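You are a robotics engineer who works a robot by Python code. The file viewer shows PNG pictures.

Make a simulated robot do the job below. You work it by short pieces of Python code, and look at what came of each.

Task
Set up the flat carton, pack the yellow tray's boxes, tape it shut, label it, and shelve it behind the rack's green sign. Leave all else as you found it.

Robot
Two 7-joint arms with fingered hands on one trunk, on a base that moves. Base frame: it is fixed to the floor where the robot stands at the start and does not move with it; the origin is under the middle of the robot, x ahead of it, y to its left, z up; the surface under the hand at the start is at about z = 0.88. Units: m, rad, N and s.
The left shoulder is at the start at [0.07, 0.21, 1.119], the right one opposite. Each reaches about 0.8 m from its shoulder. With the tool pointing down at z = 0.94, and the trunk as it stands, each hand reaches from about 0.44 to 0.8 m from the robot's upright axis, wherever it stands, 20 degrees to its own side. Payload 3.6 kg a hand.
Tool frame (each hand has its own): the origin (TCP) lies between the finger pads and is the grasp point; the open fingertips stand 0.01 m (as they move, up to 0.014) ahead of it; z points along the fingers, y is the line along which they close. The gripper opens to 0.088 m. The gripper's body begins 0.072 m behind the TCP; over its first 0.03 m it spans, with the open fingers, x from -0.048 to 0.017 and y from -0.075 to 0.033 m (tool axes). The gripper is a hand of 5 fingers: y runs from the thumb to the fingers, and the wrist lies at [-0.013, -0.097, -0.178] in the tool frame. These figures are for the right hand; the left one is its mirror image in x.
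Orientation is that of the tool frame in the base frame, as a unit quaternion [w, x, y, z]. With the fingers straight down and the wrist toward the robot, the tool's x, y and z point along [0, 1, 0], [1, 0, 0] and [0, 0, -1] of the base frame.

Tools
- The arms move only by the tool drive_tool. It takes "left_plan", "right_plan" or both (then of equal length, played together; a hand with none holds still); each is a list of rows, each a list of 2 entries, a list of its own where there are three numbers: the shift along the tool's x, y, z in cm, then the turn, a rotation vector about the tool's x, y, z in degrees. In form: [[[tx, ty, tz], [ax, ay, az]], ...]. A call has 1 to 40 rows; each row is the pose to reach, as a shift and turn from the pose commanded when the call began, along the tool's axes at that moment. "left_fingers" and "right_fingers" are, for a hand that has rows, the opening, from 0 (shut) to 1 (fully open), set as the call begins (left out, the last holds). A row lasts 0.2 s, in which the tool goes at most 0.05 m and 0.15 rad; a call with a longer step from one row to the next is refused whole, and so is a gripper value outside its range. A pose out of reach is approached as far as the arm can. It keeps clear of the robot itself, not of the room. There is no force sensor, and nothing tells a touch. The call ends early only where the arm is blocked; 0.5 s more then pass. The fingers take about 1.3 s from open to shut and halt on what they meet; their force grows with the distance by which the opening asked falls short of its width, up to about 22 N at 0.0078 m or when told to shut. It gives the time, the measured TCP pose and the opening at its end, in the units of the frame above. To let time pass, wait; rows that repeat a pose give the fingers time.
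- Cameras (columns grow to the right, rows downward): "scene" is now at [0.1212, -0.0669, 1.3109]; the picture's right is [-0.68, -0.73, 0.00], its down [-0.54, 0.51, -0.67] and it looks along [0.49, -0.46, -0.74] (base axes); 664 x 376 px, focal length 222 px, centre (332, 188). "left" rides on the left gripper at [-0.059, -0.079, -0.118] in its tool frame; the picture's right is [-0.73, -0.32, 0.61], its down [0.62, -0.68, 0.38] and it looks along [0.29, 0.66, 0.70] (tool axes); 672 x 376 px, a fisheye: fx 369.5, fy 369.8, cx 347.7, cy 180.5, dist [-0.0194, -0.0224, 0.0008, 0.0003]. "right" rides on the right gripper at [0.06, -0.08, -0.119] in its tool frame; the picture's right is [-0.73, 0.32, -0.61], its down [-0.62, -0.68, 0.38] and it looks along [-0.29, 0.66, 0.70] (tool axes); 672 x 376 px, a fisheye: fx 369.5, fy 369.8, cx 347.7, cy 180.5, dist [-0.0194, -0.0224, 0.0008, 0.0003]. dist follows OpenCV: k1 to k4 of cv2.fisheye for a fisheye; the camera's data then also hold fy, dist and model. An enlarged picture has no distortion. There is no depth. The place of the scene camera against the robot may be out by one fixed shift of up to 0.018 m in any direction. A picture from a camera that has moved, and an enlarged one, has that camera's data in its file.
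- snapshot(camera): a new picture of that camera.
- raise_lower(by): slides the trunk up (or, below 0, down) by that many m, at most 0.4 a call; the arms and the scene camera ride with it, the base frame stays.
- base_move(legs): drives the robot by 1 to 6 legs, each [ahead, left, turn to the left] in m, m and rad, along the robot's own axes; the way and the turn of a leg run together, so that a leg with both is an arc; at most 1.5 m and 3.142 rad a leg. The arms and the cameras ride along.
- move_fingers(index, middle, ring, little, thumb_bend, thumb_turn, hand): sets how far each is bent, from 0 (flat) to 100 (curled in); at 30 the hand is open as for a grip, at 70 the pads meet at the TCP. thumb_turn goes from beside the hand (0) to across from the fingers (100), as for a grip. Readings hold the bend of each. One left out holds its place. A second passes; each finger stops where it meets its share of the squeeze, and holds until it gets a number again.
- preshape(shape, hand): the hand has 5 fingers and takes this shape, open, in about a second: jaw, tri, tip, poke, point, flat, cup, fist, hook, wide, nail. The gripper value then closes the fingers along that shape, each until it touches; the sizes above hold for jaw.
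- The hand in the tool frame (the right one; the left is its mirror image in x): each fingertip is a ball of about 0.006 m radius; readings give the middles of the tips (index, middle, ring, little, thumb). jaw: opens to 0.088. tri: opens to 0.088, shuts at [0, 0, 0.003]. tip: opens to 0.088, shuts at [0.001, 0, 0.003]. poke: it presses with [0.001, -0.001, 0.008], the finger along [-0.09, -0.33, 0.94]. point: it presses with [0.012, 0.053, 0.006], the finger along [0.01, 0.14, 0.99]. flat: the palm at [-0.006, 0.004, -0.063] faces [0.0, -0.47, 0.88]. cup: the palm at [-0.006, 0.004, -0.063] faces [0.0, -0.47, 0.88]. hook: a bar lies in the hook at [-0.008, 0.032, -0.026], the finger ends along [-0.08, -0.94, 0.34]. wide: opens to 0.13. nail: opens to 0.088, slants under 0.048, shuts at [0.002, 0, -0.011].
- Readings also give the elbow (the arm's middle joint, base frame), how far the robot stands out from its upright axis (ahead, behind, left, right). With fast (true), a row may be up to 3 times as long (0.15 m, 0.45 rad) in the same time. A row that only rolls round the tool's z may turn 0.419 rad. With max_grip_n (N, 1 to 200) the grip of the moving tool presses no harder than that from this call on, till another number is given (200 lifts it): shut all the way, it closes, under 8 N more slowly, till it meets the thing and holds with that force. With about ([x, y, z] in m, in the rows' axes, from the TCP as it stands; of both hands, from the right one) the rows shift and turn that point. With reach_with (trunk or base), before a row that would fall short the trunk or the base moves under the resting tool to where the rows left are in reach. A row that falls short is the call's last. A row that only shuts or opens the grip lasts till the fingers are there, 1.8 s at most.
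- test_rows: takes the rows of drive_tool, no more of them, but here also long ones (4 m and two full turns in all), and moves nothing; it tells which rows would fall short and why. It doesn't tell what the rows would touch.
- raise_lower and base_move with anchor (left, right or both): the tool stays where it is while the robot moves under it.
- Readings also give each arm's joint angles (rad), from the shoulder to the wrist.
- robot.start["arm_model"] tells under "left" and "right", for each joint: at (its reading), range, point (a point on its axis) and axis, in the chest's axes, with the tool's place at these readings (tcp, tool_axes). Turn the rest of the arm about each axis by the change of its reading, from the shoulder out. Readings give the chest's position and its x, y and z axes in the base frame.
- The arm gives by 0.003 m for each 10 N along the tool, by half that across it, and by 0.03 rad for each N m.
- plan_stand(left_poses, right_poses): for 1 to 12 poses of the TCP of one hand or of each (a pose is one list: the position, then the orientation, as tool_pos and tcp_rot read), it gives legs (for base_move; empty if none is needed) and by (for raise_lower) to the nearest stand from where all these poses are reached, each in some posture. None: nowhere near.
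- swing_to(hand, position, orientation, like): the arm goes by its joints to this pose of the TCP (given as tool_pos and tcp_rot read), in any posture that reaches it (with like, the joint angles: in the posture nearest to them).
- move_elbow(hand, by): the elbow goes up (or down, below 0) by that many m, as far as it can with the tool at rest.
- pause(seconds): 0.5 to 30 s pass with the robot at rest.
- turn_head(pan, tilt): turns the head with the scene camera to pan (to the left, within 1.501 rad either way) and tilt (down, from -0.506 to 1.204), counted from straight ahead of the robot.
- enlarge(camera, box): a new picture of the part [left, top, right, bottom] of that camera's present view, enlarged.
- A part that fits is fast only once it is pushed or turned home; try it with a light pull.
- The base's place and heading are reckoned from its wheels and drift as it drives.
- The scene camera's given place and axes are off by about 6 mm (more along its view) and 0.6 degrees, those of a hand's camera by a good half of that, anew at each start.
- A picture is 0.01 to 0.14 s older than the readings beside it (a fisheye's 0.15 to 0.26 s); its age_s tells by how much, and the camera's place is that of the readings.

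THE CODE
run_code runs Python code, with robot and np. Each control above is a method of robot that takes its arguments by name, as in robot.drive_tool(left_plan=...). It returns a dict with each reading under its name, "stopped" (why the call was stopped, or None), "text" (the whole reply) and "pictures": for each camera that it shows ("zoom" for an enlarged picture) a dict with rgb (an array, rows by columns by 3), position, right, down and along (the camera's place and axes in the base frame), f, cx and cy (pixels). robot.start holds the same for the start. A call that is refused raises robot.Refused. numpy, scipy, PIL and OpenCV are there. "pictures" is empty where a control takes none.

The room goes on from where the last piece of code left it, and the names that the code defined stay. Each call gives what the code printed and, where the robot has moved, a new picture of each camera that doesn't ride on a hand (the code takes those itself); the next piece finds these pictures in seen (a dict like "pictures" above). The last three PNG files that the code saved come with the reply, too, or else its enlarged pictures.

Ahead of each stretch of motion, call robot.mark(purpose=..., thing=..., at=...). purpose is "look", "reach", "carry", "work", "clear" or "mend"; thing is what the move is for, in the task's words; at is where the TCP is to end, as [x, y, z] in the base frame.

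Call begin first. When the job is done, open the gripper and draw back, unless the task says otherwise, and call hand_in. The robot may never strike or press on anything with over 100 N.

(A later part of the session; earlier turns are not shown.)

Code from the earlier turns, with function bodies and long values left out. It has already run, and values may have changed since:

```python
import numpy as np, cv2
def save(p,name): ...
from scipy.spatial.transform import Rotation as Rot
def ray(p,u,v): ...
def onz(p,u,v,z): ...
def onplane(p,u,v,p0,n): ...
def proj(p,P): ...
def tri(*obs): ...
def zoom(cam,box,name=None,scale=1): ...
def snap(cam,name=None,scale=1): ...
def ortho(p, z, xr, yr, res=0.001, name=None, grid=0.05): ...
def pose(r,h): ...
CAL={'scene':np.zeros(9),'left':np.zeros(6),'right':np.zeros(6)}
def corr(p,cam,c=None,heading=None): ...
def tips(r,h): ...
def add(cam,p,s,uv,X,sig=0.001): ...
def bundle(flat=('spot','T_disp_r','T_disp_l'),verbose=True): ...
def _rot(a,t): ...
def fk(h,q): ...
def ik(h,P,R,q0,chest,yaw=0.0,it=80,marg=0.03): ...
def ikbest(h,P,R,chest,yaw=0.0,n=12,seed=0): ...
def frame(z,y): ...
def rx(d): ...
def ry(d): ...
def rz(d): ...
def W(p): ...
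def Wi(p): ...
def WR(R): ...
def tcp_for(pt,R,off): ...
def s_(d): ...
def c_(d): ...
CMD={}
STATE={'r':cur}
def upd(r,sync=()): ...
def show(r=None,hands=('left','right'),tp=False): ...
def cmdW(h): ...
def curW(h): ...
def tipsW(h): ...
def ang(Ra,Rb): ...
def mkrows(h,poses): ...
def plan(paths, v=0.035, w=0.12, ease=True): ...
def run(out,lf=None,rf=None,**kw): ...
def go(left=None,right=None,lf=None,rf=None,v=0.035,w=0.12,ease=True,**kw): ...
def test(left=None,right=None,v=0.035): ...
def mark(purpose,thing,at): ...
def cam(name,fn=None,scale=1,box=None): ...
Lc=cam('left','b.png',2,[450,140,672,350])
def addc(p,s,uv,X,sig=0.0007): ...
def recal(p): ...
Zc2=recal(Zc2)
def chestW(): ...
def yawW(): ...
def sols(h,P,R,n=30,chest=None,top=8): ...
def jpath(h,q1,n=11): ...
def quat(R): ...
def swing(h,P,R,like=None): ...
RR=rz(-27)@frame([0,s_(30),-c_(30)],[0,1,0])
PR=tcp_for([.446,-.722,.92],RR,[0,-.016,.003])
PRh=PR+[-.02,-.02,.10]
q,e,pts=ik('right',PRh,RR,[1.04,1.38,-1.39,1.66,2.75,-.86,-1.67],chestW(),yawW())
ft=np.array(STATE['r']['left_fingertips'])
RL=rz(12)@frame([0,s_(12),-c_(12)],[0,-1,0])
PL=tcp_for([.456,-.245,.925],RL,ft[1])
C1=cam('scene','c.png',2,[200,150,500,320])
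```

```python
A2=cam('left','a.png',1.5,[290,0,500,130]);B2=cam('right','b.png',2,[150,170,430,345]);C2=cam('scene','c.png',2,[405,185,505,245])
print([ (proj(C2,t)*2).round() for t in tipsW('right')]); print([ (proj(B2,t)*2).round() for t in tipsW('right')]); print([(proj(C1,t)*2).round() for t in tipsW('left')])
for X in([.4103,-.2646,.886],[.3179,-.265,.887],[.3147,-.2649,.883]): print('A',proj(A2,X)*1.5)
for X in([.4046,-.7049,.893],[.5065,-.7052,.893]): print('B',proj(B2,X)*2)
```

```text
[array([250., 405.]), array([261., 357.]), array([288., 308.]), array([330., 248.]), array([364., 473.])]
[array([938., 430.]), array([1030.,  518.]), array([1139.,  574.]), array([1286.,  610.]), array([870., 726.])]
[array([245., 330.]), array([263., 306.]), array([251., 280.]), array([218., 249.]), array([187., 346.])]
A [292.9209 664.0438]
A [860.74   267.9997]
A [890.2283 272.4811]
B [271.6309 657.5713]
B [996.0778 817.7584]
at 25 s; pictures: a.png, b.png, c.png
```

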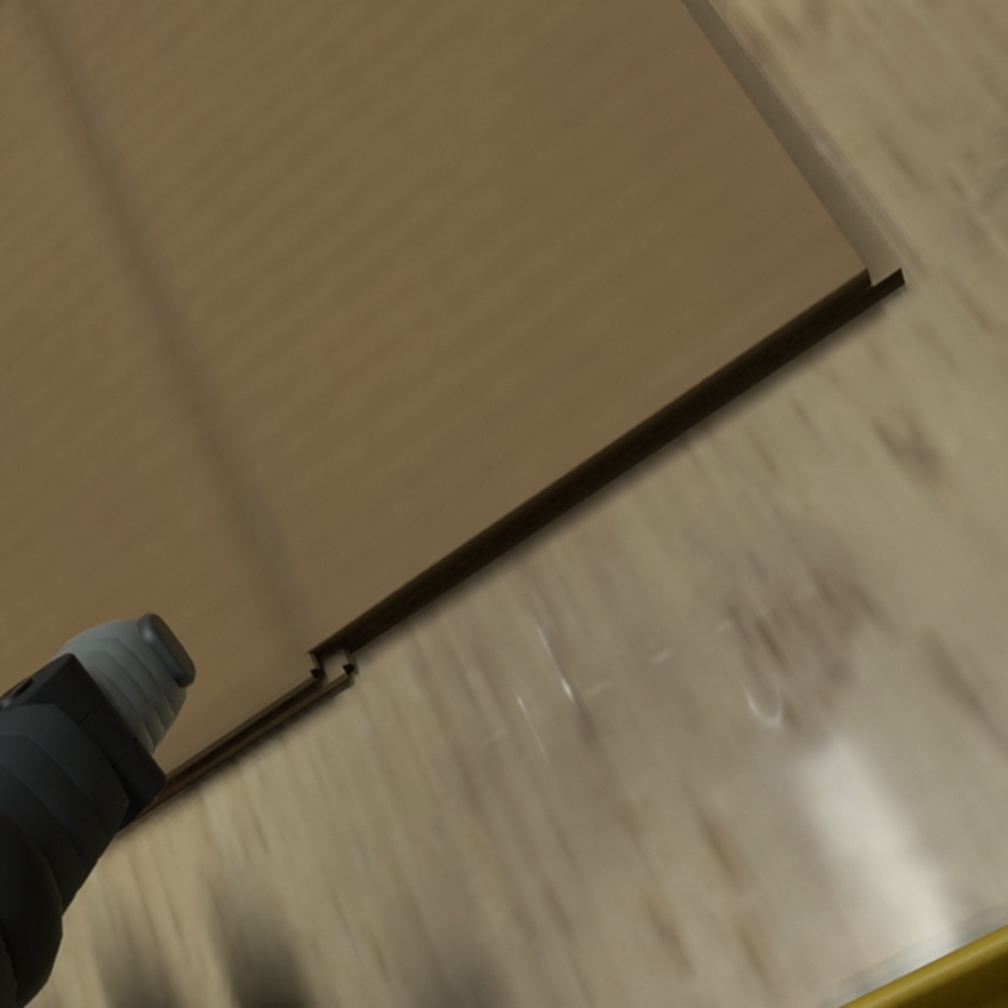

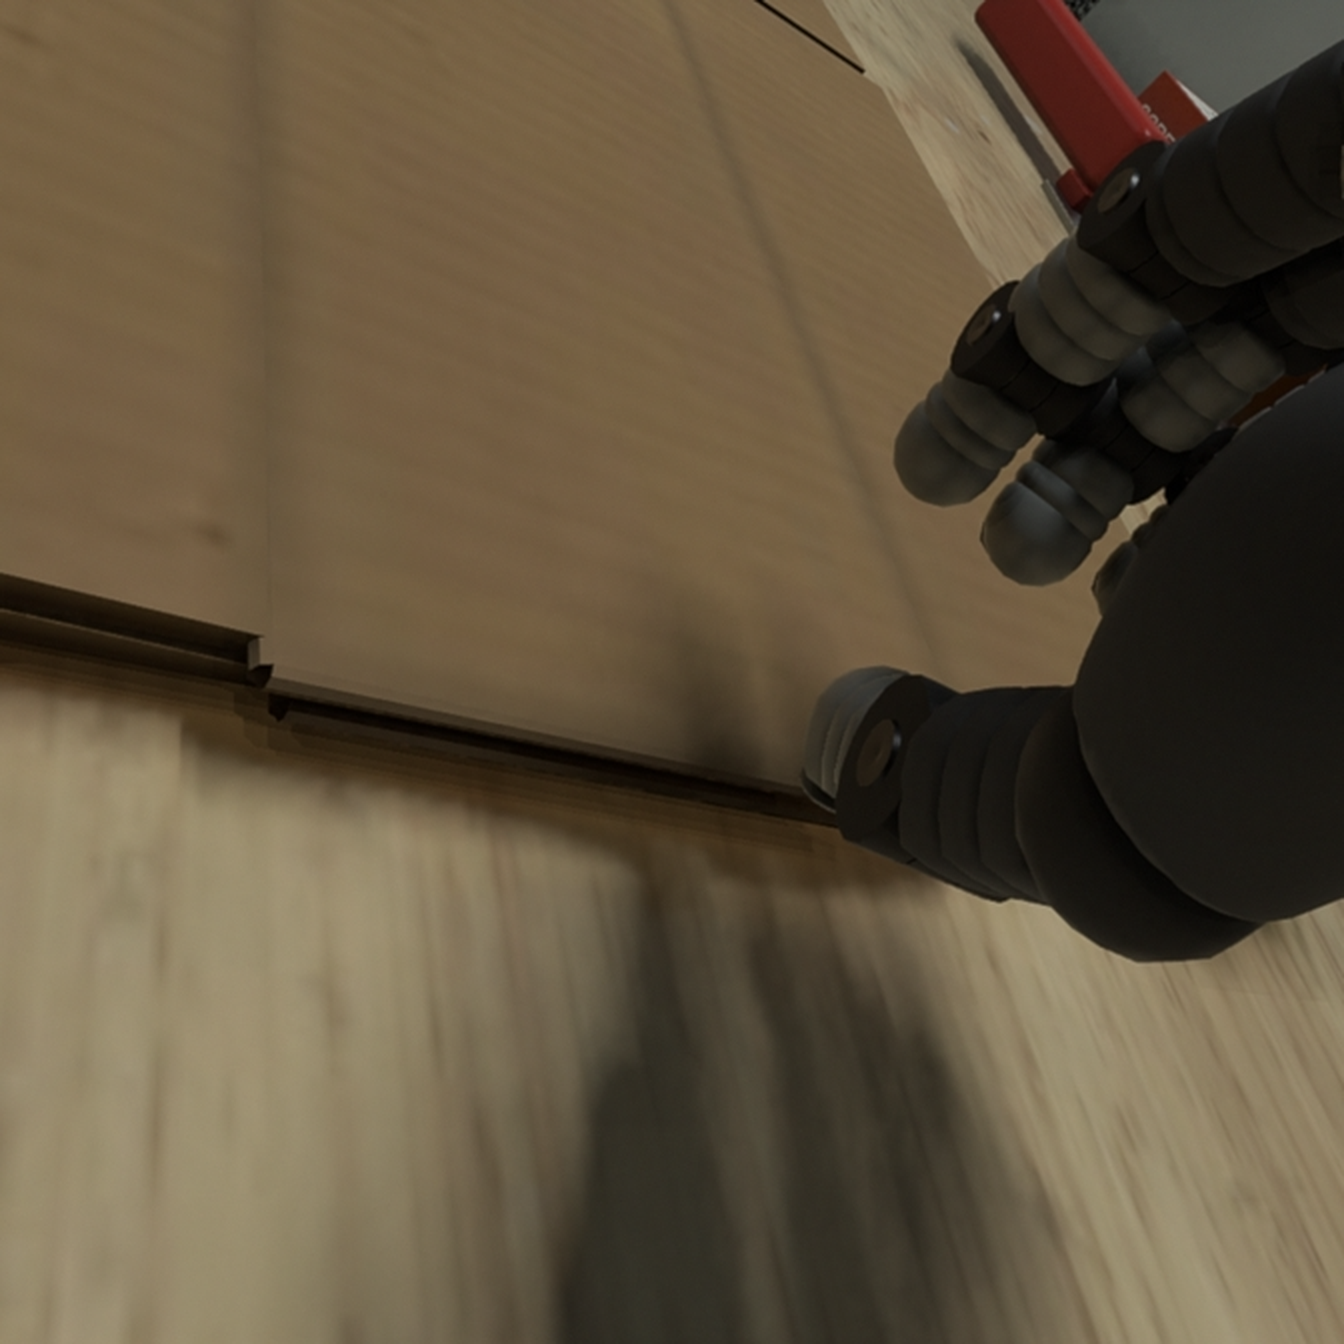

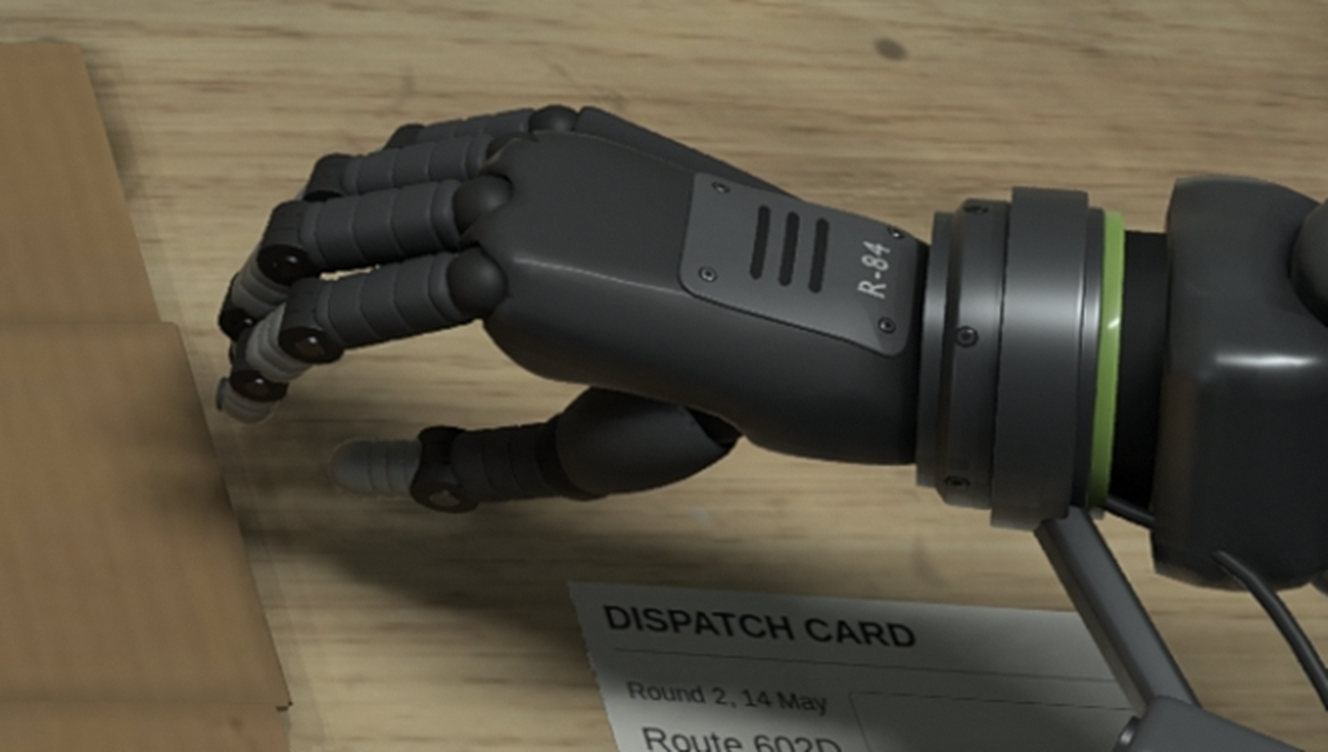

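```python
print('thumb knuckle disc',tri((B2,880/2,750/2),(C2,445/2,497/2)))
print('index DIP disc',tri((B2,984/2,324/2),(C2,258/2,386/2)),'PIP',tri((B2,1120/2,190/2),(C2,310/2,345/2)))
tr=tips(STATE['r'],'right');tl=tips(STATE['r'],'left')
addc(C2,2,(245,398),tr[0],.0015);addc(C2,2,(358,466),tr[4],.0015);addc(B2,2,(945,455),tr[0],.001);addc(B2,2,(1035,532),tr[1],.001)
addc(C1,2,(249,325),tl[0],.002);addc(C1,2,(268,301),tl[1],.002);addc(C1,2,(189,344),tl[4],.002)
for k,a,b in[('c_nl',(72,647),(867,270)),('c_nlb',(71,662),(901,268))]: addc(Zc2,2,a,k);addc(A2,1.5,b,k)
addc(Zc2,2,(1190,428),'c_Cnear');addc(B2,2,(272,665),'c_Cnear');addc(B2,2,(864,71),'c_slotfarL');addc(Zc2,2,(542,78),'c_slotfarL');addc(Lc,2,(92,650),'c_slotfarL')
LM=bundle(verbose=False); print(CAL)
for k in LM:
    if k[:2] in('c_','T_'):print(k,Wi(LM[k]))
A2=recal(A2);B2=recal(B2)
print(onz(A2,322/1.5,672/1.5,.885),onz(A2,170/1.5,776/1.5,.885),onz(B2,272/2,682/2,.890),onz(B2,800/2,790/2,.890))
```

```text
thumb knuckle disc (array([ 0.4343, -0.7345,  0.9305]), [0.0002, 0.0002])
index DIP disc (array([ 0.4501, -0.6922,  0.9496]), [0.0002, 0.0002]) PIP (array([ 0.4463, -0.6956,  0.9706]), [0.0001, 0.0001])
{'scene': array([ 0.    ,  0.006 , -0.0049, -0.0042, -0.0011, -0.0049, -0.0029, -0.0005, -0.0071]), 'left': array([ 0.0033, -0.003 , -0.0092, -0.0028,  0.0025, -0.0004]), 'right': array([-0.0002, -0.0026,  0.0028, -0.0015, -0.0028, -0.0036])}
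T_disp_l [0.703  0.1266 0.8795]
T_disp_r [0.7017 0.0106 0.8792]
T_fuse [ 0.8759 -0.5337  0.8791]
T_s2 [ 0.6846 -0.4679  0.8792]
T_s3 [ 0.6714 -0.3891  0.8789]
T_s4 [ 0.7084 -0.3559  0.8789]
T_s5 [ 0.9376 -0.5082  0.8791]
T_wp_nl [ 0.8616 -0.379   0.8793]
c_Bnear [ 0.4073 -0.4414  0.8895]
c_Cfar [ 0.5072 -0.7057  0.89  ]
c_Cnear [ 0.4038 -0.705   0.8931]
c_farR [ 0.5955 -0.7007  0.8947]
c_nl [ 0.3174 -0.2666  0.884 ]
c_nlb [ 0.3132 -0.2664  0.8806]
c_slotfar [ 0.591  -0.447   0.8981]
c_slotfarL [ 0.5923 -0.4401  0.8921]
c_slotnearin [ 0.403  -0.4467  0.8912]
[ 0.4071 -0.2607  0.885 ] [ 0.437  -0.2604  0.885 ] [ 0.4055 -0.7042  0.89  ] [ 0.4722 -0.704   0.89  ]
at 25 s; pictures: none, as the robot has not moved
```

```python
def shiftto(h,i,target):
    P,R=cmdW(h); return P+np.array(target)-tipsW(h)[i],R
l1=shiftto('left',1,[.454,-.252,.895]); l2=shiftto('left',1,[.454,-.254,.885]); l3=shiftto('left',1,[.454,-.255,.885])
r1=shiftto('right',4,[.452,-.719,.895]); r2=shiftto('right',4,[.452,-.715,.8868]); r3=shiftto('right',4,[.452,-.707,.8872])
go(left=[l1,l2,l3],right=[r1,r2,r3],v=[.02,.008,.004]); show(tp=True)
A1=cam('left','a.png',1.5,[230,0,500,200]);B1=cam('right','b.png',1.5,[150,170,430,345]);C1=cam('scene','c.png',2,[200,150,500,320])
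```

```text
t 27.8 stopped None base [-0.0537, -0.4434, -0.057] chest [-0.0236 -0.4458  1.2683]
left W [ 0.4249 -0.1679  0.8876] err mm [-4.1  0.9  1.8] deg [-0.2  0.2 -0.1] w 0.0 bend [1.0, 0.0, 0.0, 1.0, 70.0, 0.0] q [1.424, 1.082, -1.983, 1.682, 1.845, -0.747, -0.974] elb [0.21 0.02 1.23]
  tips [[0.4319, -0.2493, 0.8894], [0.4518, -0.2553, 0.887], [0.4684, -0.2449, 0.8897], [0.4839, -0.2229, 0.9017], [0.4035, -0.2292, 0.9173]]
right W [ 0.4573 -0.6939  0.8974] err mm [-0.1  0.7  1.2] deg [-0.2  0.1  0.1] w 0.0201 bend [61.0, 61.0, 61.0, 61.0, 61.0, 100.0] q [0.452, 1.082, -0.908, 1.501, 2.531, -0.702, -1.714] elb [ 0.13 -0.92  1.13]
  tips [[0.4592, -0.6773, 0.903], [0.4729, -0.6839, 0.9016], [0.4835, -0.6917, 0.9056], [0.4935, -0.7009, 0.9146], [0.4522, -0.7063, 0.8877]]
at 28 s; pictures: scene, a.png, b.png, c.png
```

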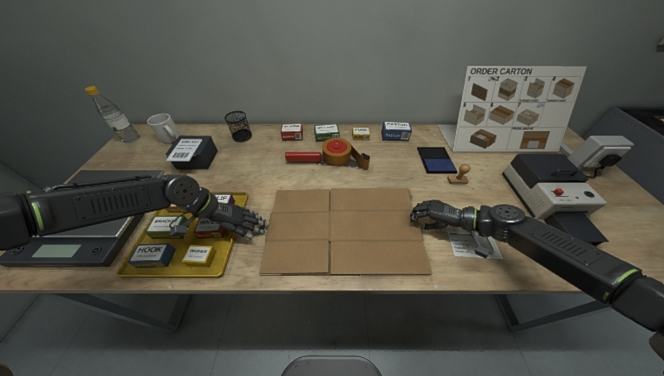

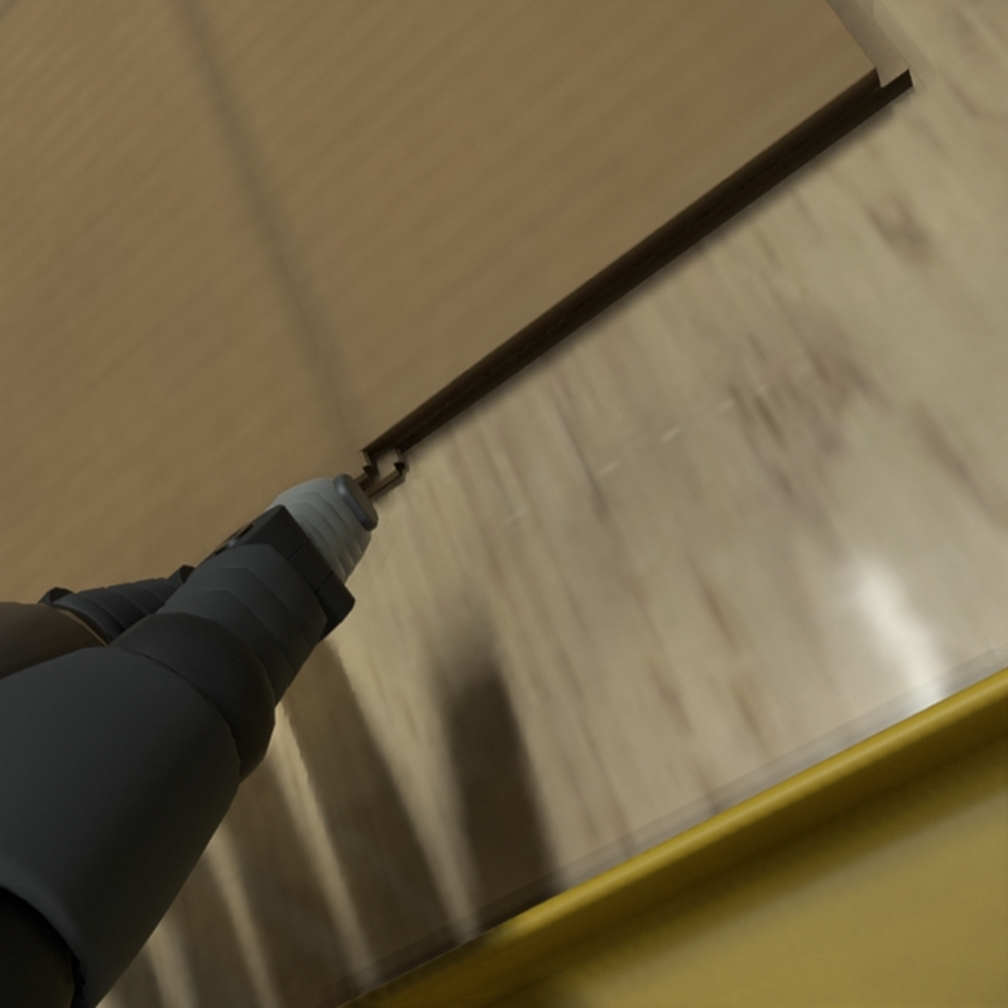

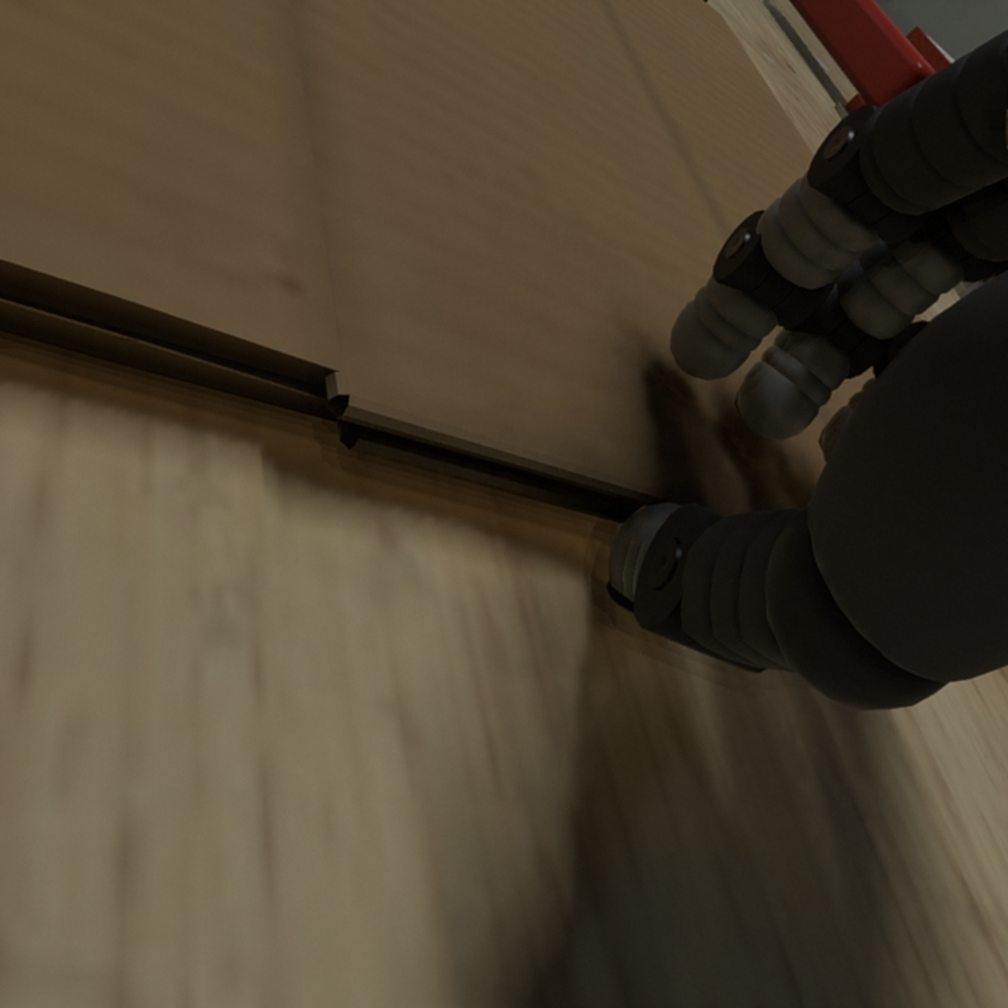

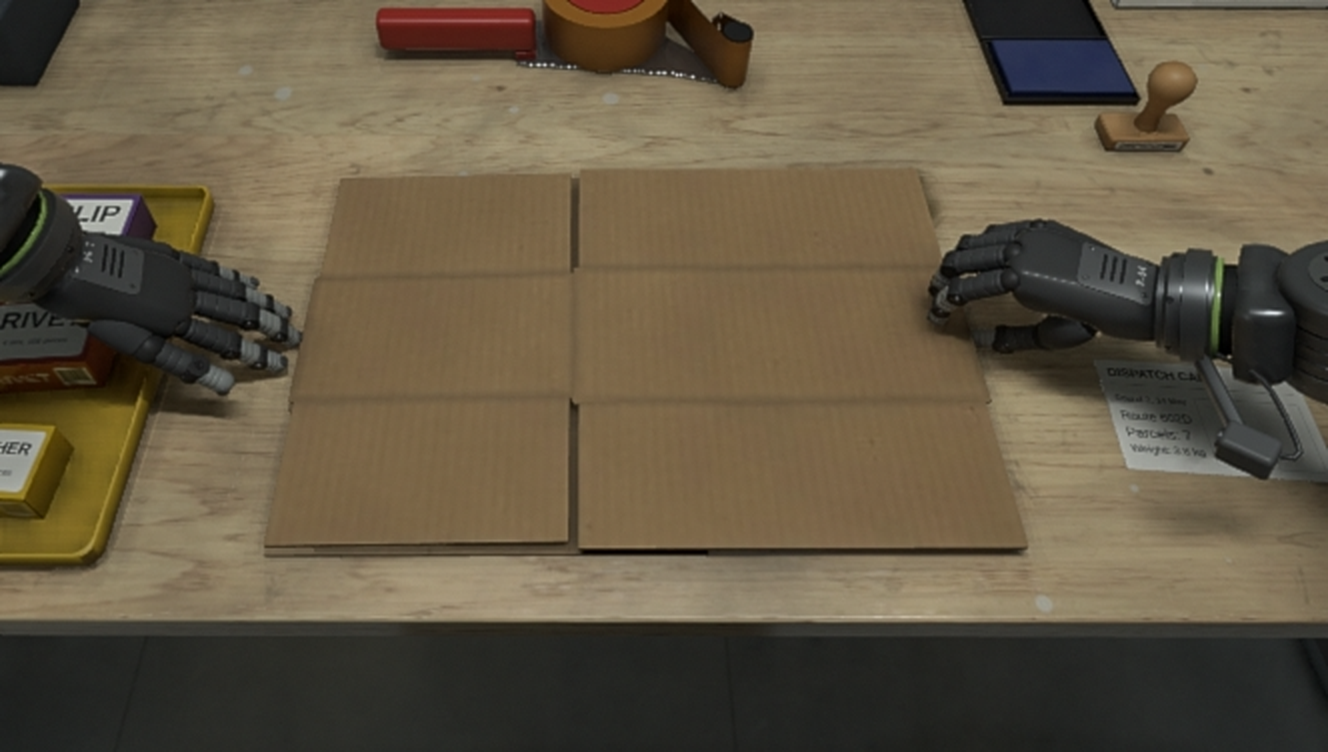

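```python
mark('work','flat carton',[0.456,-0.46,1.06])
Pl,Rl=cmdW('left');Pr0,Rr=cmdW('right')
Wd=0.18
def arc(th,pre): return Pr0+np.array([0,Wd*(c_(2.3)-c_(th))+pre,Wd*(s_(th)-s_(2.3))])
rp=[(arc(2.3,.002),Rr),(arc(4,.004),Rr),(arc(8,.005),Rr),(arc(15,.006),Rr)]
go(left=[(Pl+[0,0,-.0015],Rl)]*4,right=rp,v=[.002,.003,.006,.01]); show(tp=True)
B1=cam('right','b.png',2);C1=cam('scene','c.png',2,[200,150,500,320])
```

```text
t 30.2 stopped None base [-0.0537, -0.4434, -0.057] chest [-0.0234 -0.4465  1.268 ]
left W [ 0.425  -0.1665  0.8871] err mm [-3.9  2.3  2.8] deg [-0.7 -0.1  0.1] w 0.0 bend [0.0, 2.0, 0.0, 4.0, 70.0, 0.0] q [1.414, 1.087, -1.976, 1.677, 1.859, -0.74, -0.993] elb [0.21 0.02 1.23]
  tips [[0.4325, -0.2501, 0.8915], [0.4526, -0.2507, 0.8844], [0.4688, -0.2433, 0.8901], [0.4845, -0.2212, 0.9012], [0.4037, -0.2276, 0.9172]]
right W [ 0.4561 -0.6848  0.9354] err mm [-1.3 -2.2 -0.1] deg [-0.2  0.1  0.1] w 0.0196 bend [61.0, 61.0, 61.0, 61.0, 60.0, 100.0] q [0.496, 1.148, -0.913, 1.628, 2.484, -0.649, -1.587] elb [ 0.13 -0.93  1.15]
  tips [[0.458, -0.6682, 0.941], [0.4716, -0.6747, 0.9396], [0.4822, -0.6825, 0.9436], [0.4923, -0.6917, 0.9526], [0.4509, -0.6983, 0.9231]]
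at 30 s; pictures: scene, b.png, c.png
```

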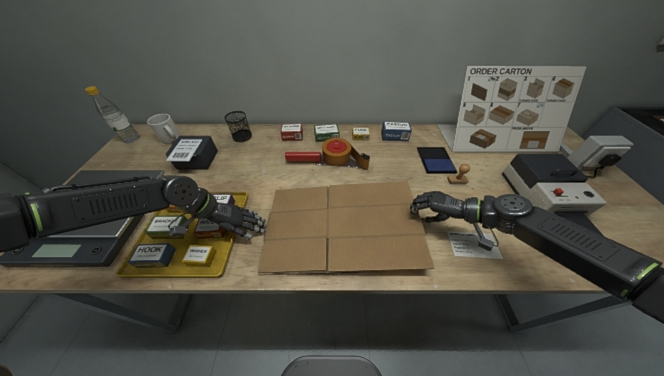

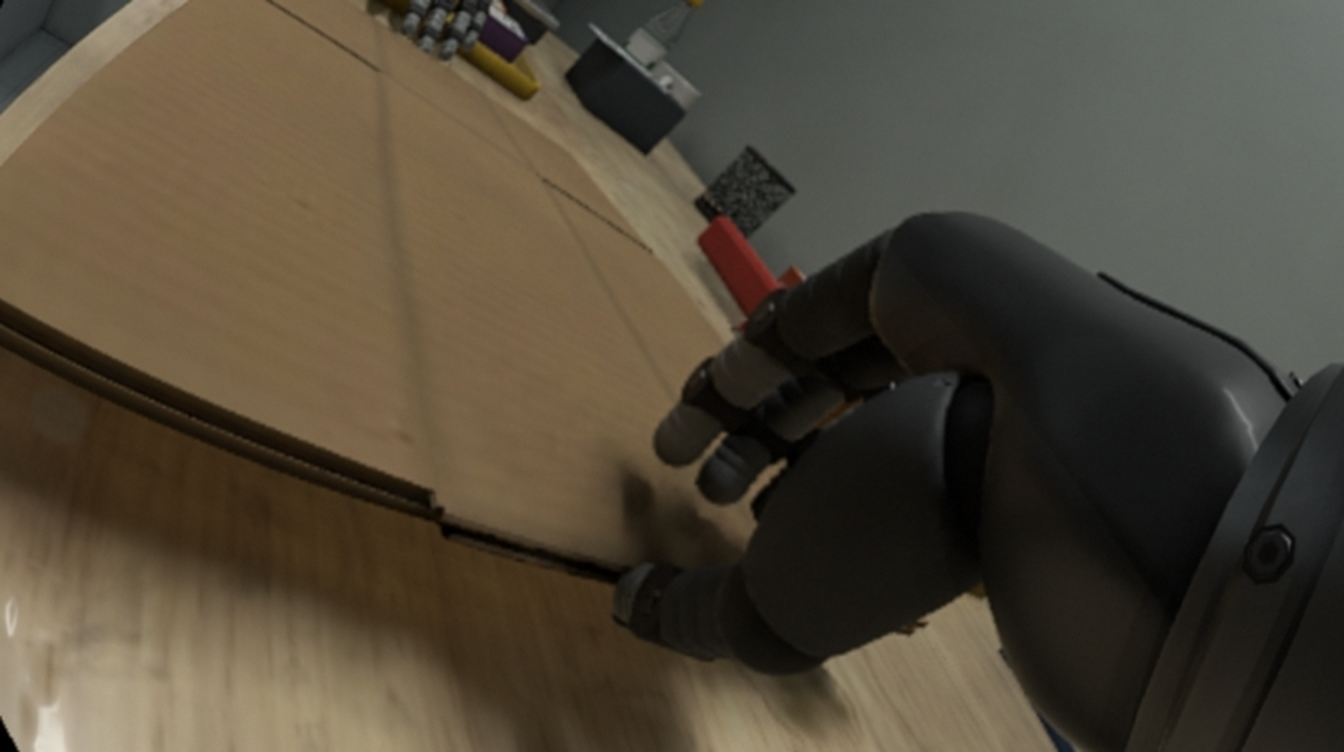

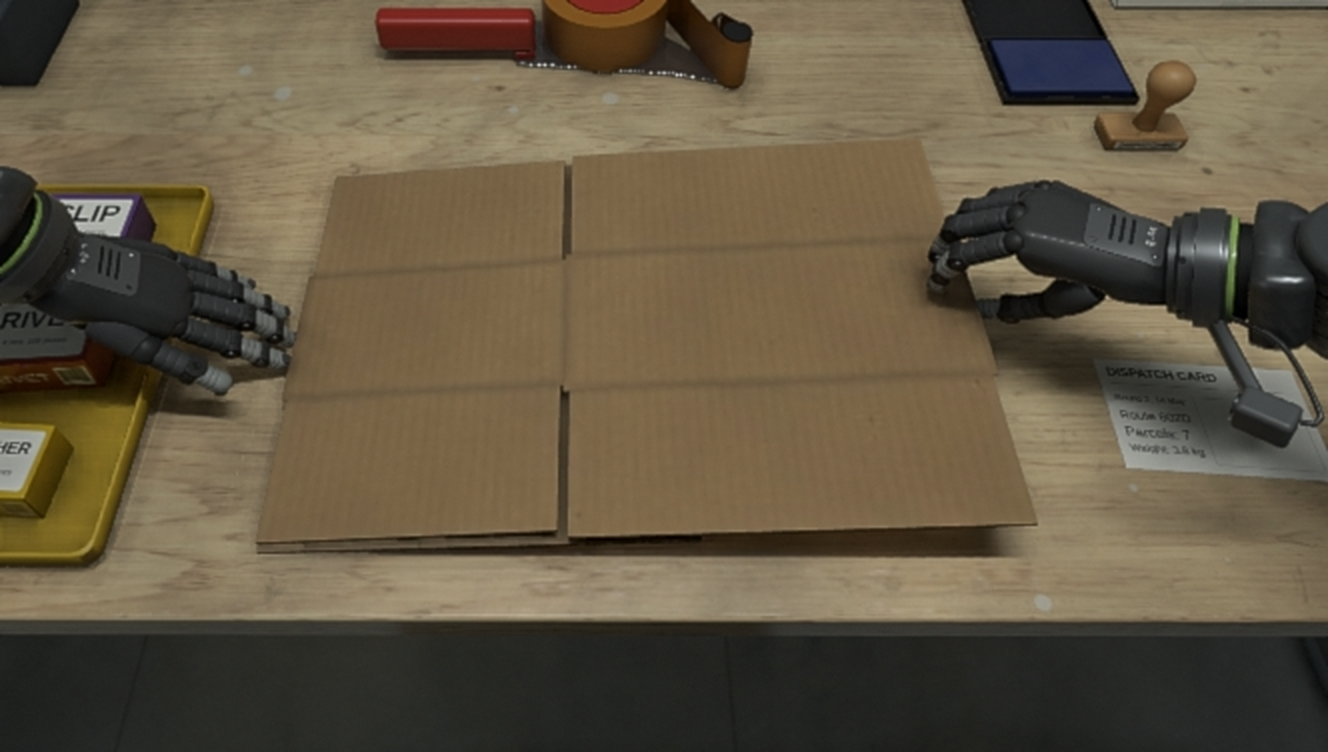

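```python
C2=cam('scene','a.png',2,[300,252,375,287]);C3=cam('scene','b.png',2,[225,205,300,280]);A2=cam('left','c.png',1.5,[250,0,560,130])
```

```text
at 30 s; pictures: a.png, b.png, c.png
```

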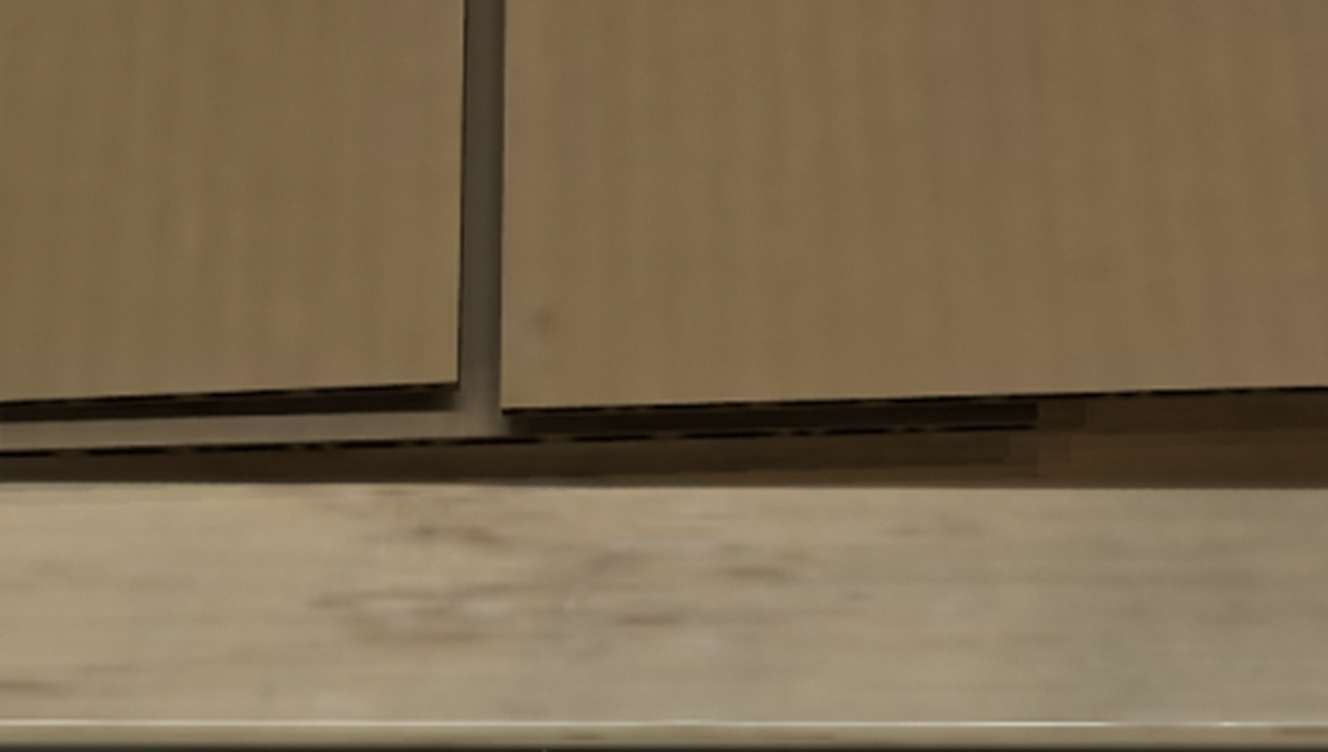

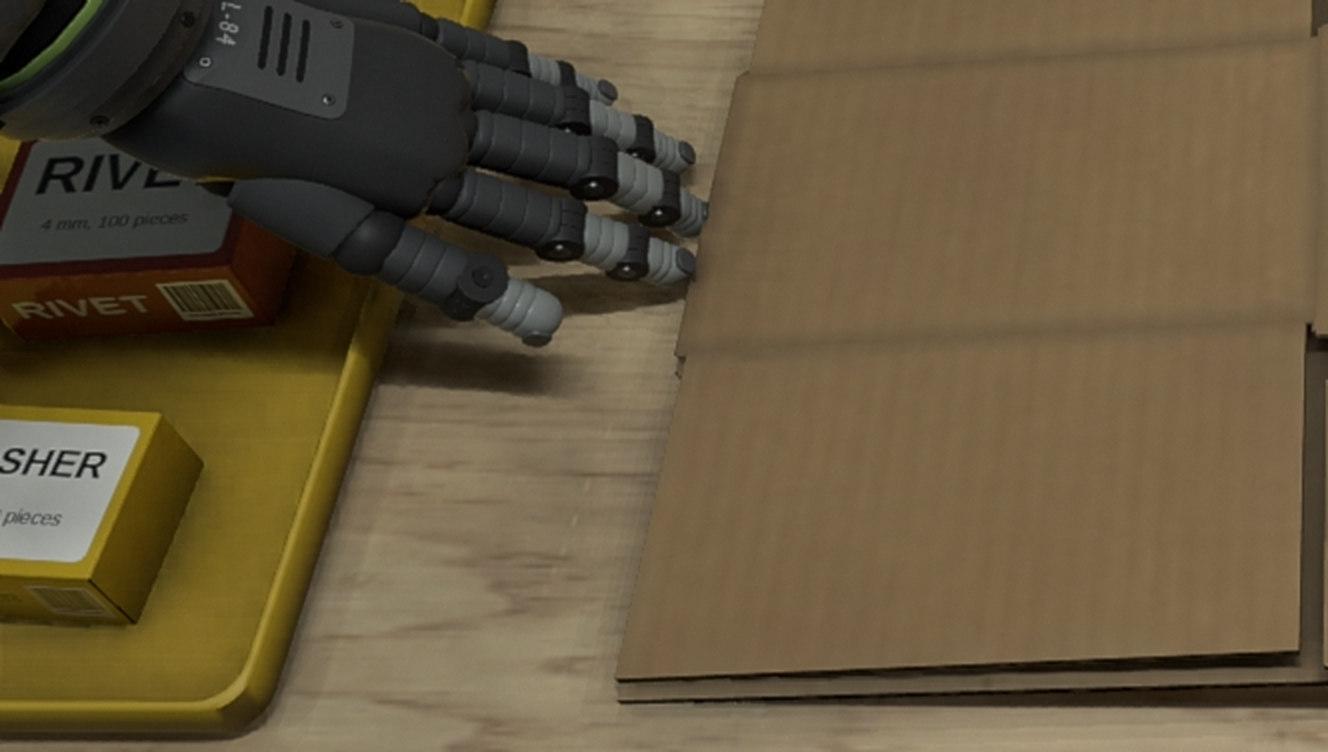

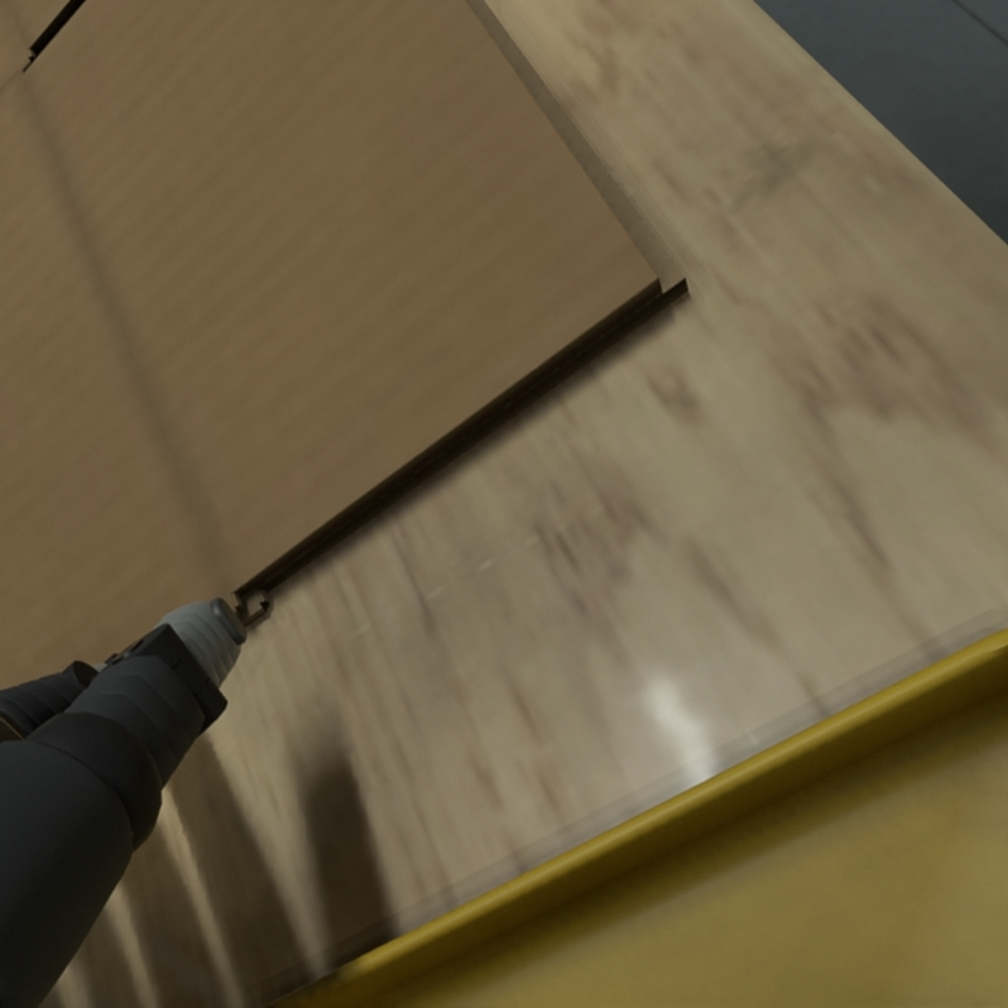

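```python
Pr,Rr=cmdW('right')
go(right=[(Pr+[0,.0045,-.001],Rr)],v=.0015); show(tp=True)
B1=cam('right','b.png',2);C1=cam('scene','c.png',2,[200,150,500,320]);C2=cam('scene','a.png',1,[300,252,375,287])
```

```text
t 31.9 stopped None base [-0.0537, -0.4433, -0.057] chest [-0.0237 -0.4463  1.2681]
left W [ 0.4248 -0.1635  0.8881] err mm [-4.1  5.3  3.8] deg [-0.8 -0.4  0.5] w 0.0 bend [0.0, 2.0, 0.0, 4.0, 70.0, 0.0] q [1.415, 1.094, -1.976, 1.682, 1.854, -0.735, -0.988] elb [0.21 0.03 1.23]
  tips [[0.433, -0.2471, 0.8926], [0.4528, -0.2471, 0.8825], [0.4692, -0.2399, 0.8915], [0.4846, -0.2178, 0.9026], [0.4039, -0.2247, 0.9182]]
right W [ 0.4572 -0.6829  0.9349] err mm [-0.2 -4.8  0.4] deg [-0.3  0.1  0.2] w 0.0197 bend [61.0, 61.0, 61.0, 61.0, 60.0, 100.0] q [0.499, 1.145, -0.916, 1.63, 2.477, -0.646, -1.581] elb [ 0.13 -0.93  1.15]
  tips [[0.4591, -0.6663, 0.9405], [0.4727, -0.6728, 0.9391], [0.4833, -0.6806, 0.9431], [0.4934, -0.6897, 0.9522], [0.4504, -0.6955, 0.9234]]
at 32 s; pictures: scene, b.png, c.png, a.png
```

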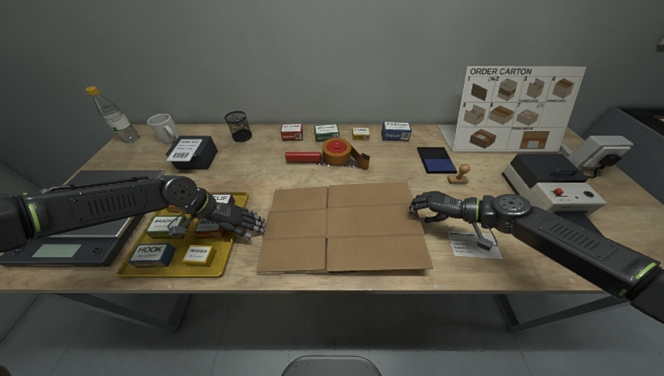

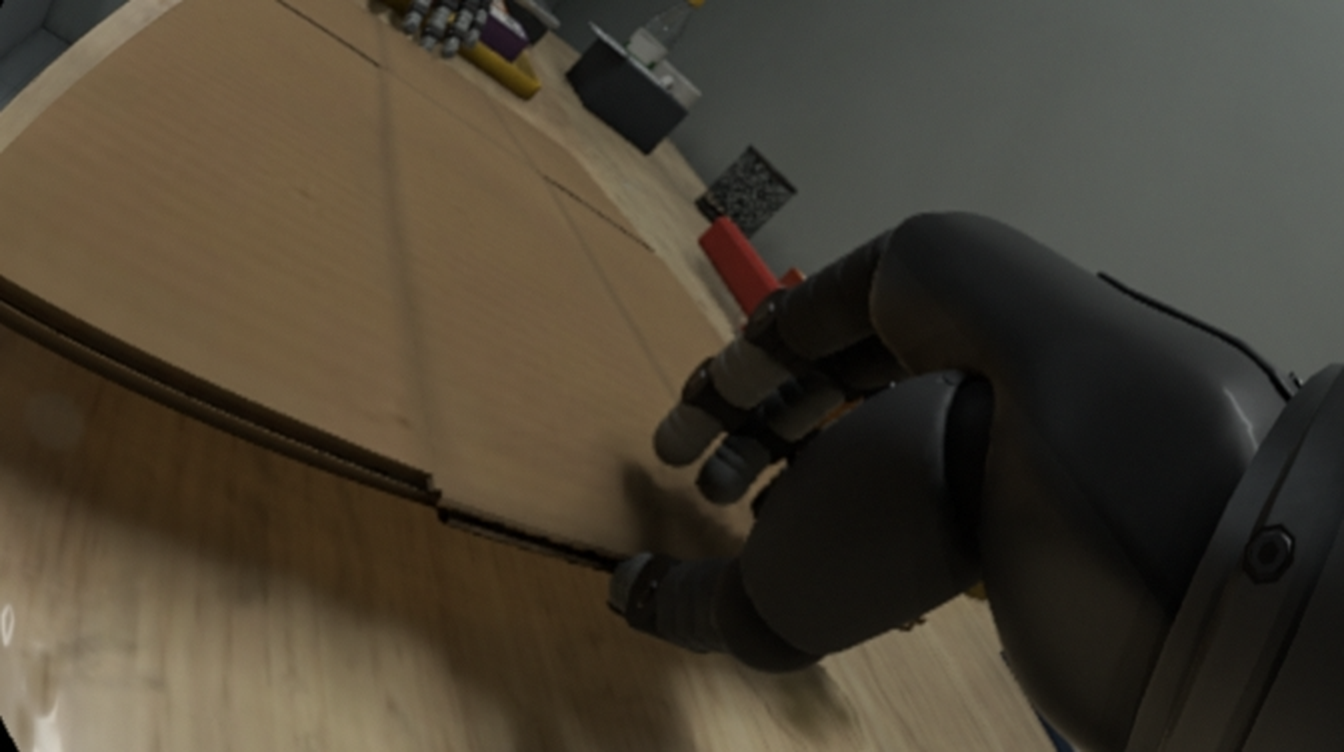

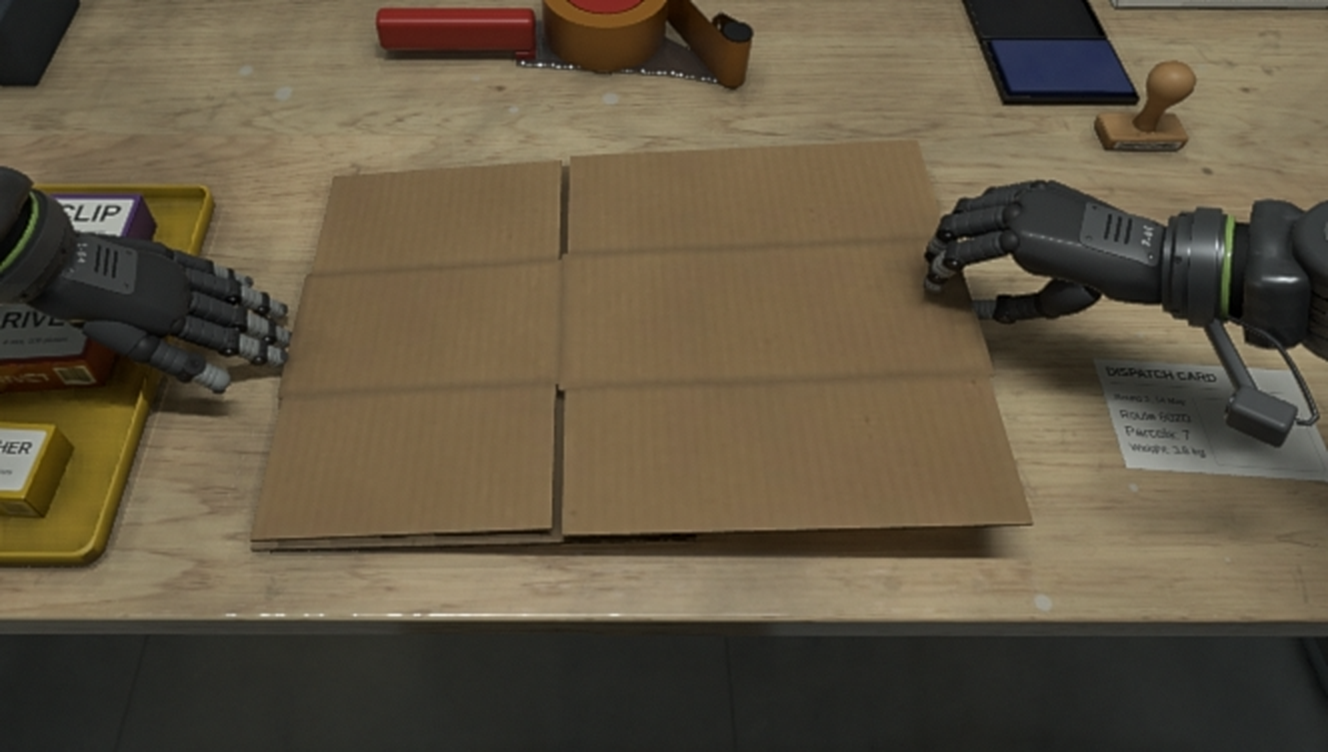

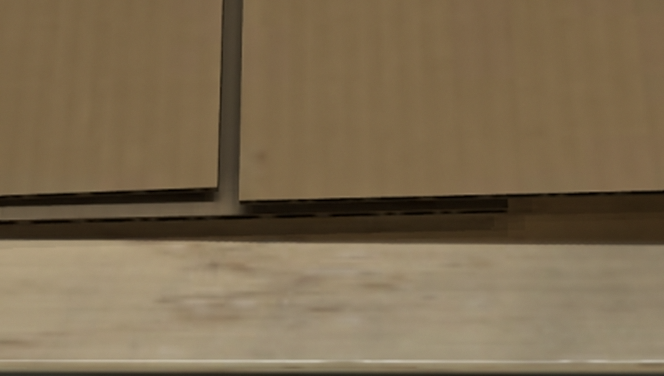

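```python
mark('mend','flat carton',[0.45,-0.72,0.92])
Pr,Rr=cmdW('right');Pl,Rl=cmdW('left')
go(right=[(Pr+[0,-.007,0],Rr),(Pr+[0,-.010,-.031],Rr),(Pr+[0,-.028,-.031],Rr),(Pr+[-.02,-.04,.02],Rr)],
   left=[(Pl,Rl),(Pl,Rl),(Pl+[0,.004,.006],Rl),(Pl+[0,-.01,.05],Rl)],v=[.004,.015,.01,.03]); show(tp=True)
Zc2=cam('scene','a.png',2,[240,178,445,288])
RT=frame([s_(30),0,-c_(30)],[1,0,0])
for yw in(0,15,-15):
    R_=rz(yw)@RT; P_=tcp_for([.30,-.59,.888],R_,[0,-.016,.003]); test(right=[(P_+[0,0,.05],R_),(P_,R_),(P_+[.03,0,.07],R_)])
```

```text
t 34.4 stopped None base [-0.0537, -0.4434, -0.057] chest [-0.0228 -0.4449  1.2685]
left W [ 0.4254 -0.1774  0.935 ] err mm [-3.5  1.4  0.7] deg [-0.  -0.   0.1] w 0.0 bend [0.0, 0.0, 0.0, 4.0, 70.0, 0.0] q [1.546, 1.122, -1.986, 1.791, 1.817, -0.827, -0.867] elb [0.2  0.03 1.25]
  tips [[0.433, -0.2611, 0.9384], [0.4536, -0.2655, 0.9327], [0.4692, -0.2542, 0.9371], [0.4849, -0.2323, 0.9484], [0.4042, -0.2388, 0.9644]]
right W [ 0.4362 -0.7187  0.9533] err mm [-1.2 -0.6 -1.2] deg [-0.1  0.2 -0. ] w 0.0195 bend [61.0, 61.0, 61.0, 61.0, 61.0, 100.0] q [0.377, 1.258, -0.792, 1.67, 2.573, -0.712, -1.644] elb [ 0.11 -0.94  1.17]
  tips [[0.4382, -0.7021, 0.959], [0.4518, -0.7086, 0.9575], [0.4624, -0.7165, 0.9614], [0.4724, -0.7257, 0.9704], [0.4305, -0.7309, 0.9441]]
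14 rows; right hand would fall short: row 8, 9, 14 (row 8: joint 4 at its end (1 is at the shoulder); short by 0.006 m and 0.052 rad; the last pose is in reach with the trunk moved by 0.05 m; with reach_with the robot looks for a place from which the rows are in reach)
right fingertips at the last pose, as now bent (base frame): [[0.323, -0.605, 0.974], [0.322, -0.619, 0.973], [0.32, -0.632, 0.977], [0.316, -0.645, 0.986], [0.295, -0.608, 0.959]]
12 rows; right hand would fall short: row 12 (row 12: joint 4 at its end (1 is at the shoulder); short by 0.008 m and 0.0 rad; the last pose is in reach with the trunk moved by 0.05 m; with reach_with the robot looks for a place from which the rows are in reach)
right fingertips at the last pose, as now bent (base frame): [[0.322, -0.597, 0.974], [0.324, -0.611, 0.973], [0.326, -0.625, 0.977], [0.325, -0.639, 0.986], [0.295, -0.608, 0.959]]
16 rows; right hand would fall short: row 9, 10 (row 9: joint 4 at its end (1 is at the shoulder); short by 0.01 m and 0.105 rad; another posture of the arm reaches the last pose; with reach_with the robot looks for a place from which the rows are in reach)
right fingertips at the last pose, as now bent (base frame): [[0.323, -0.612, 0.974], [0.319, -0.625, 0.973], [0.313, -0.638, 0.977], [0.306, -0.649, 0.986], [0.295, -0.608, 0.959]]
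at 34 s; pictures: scene, a.png
```

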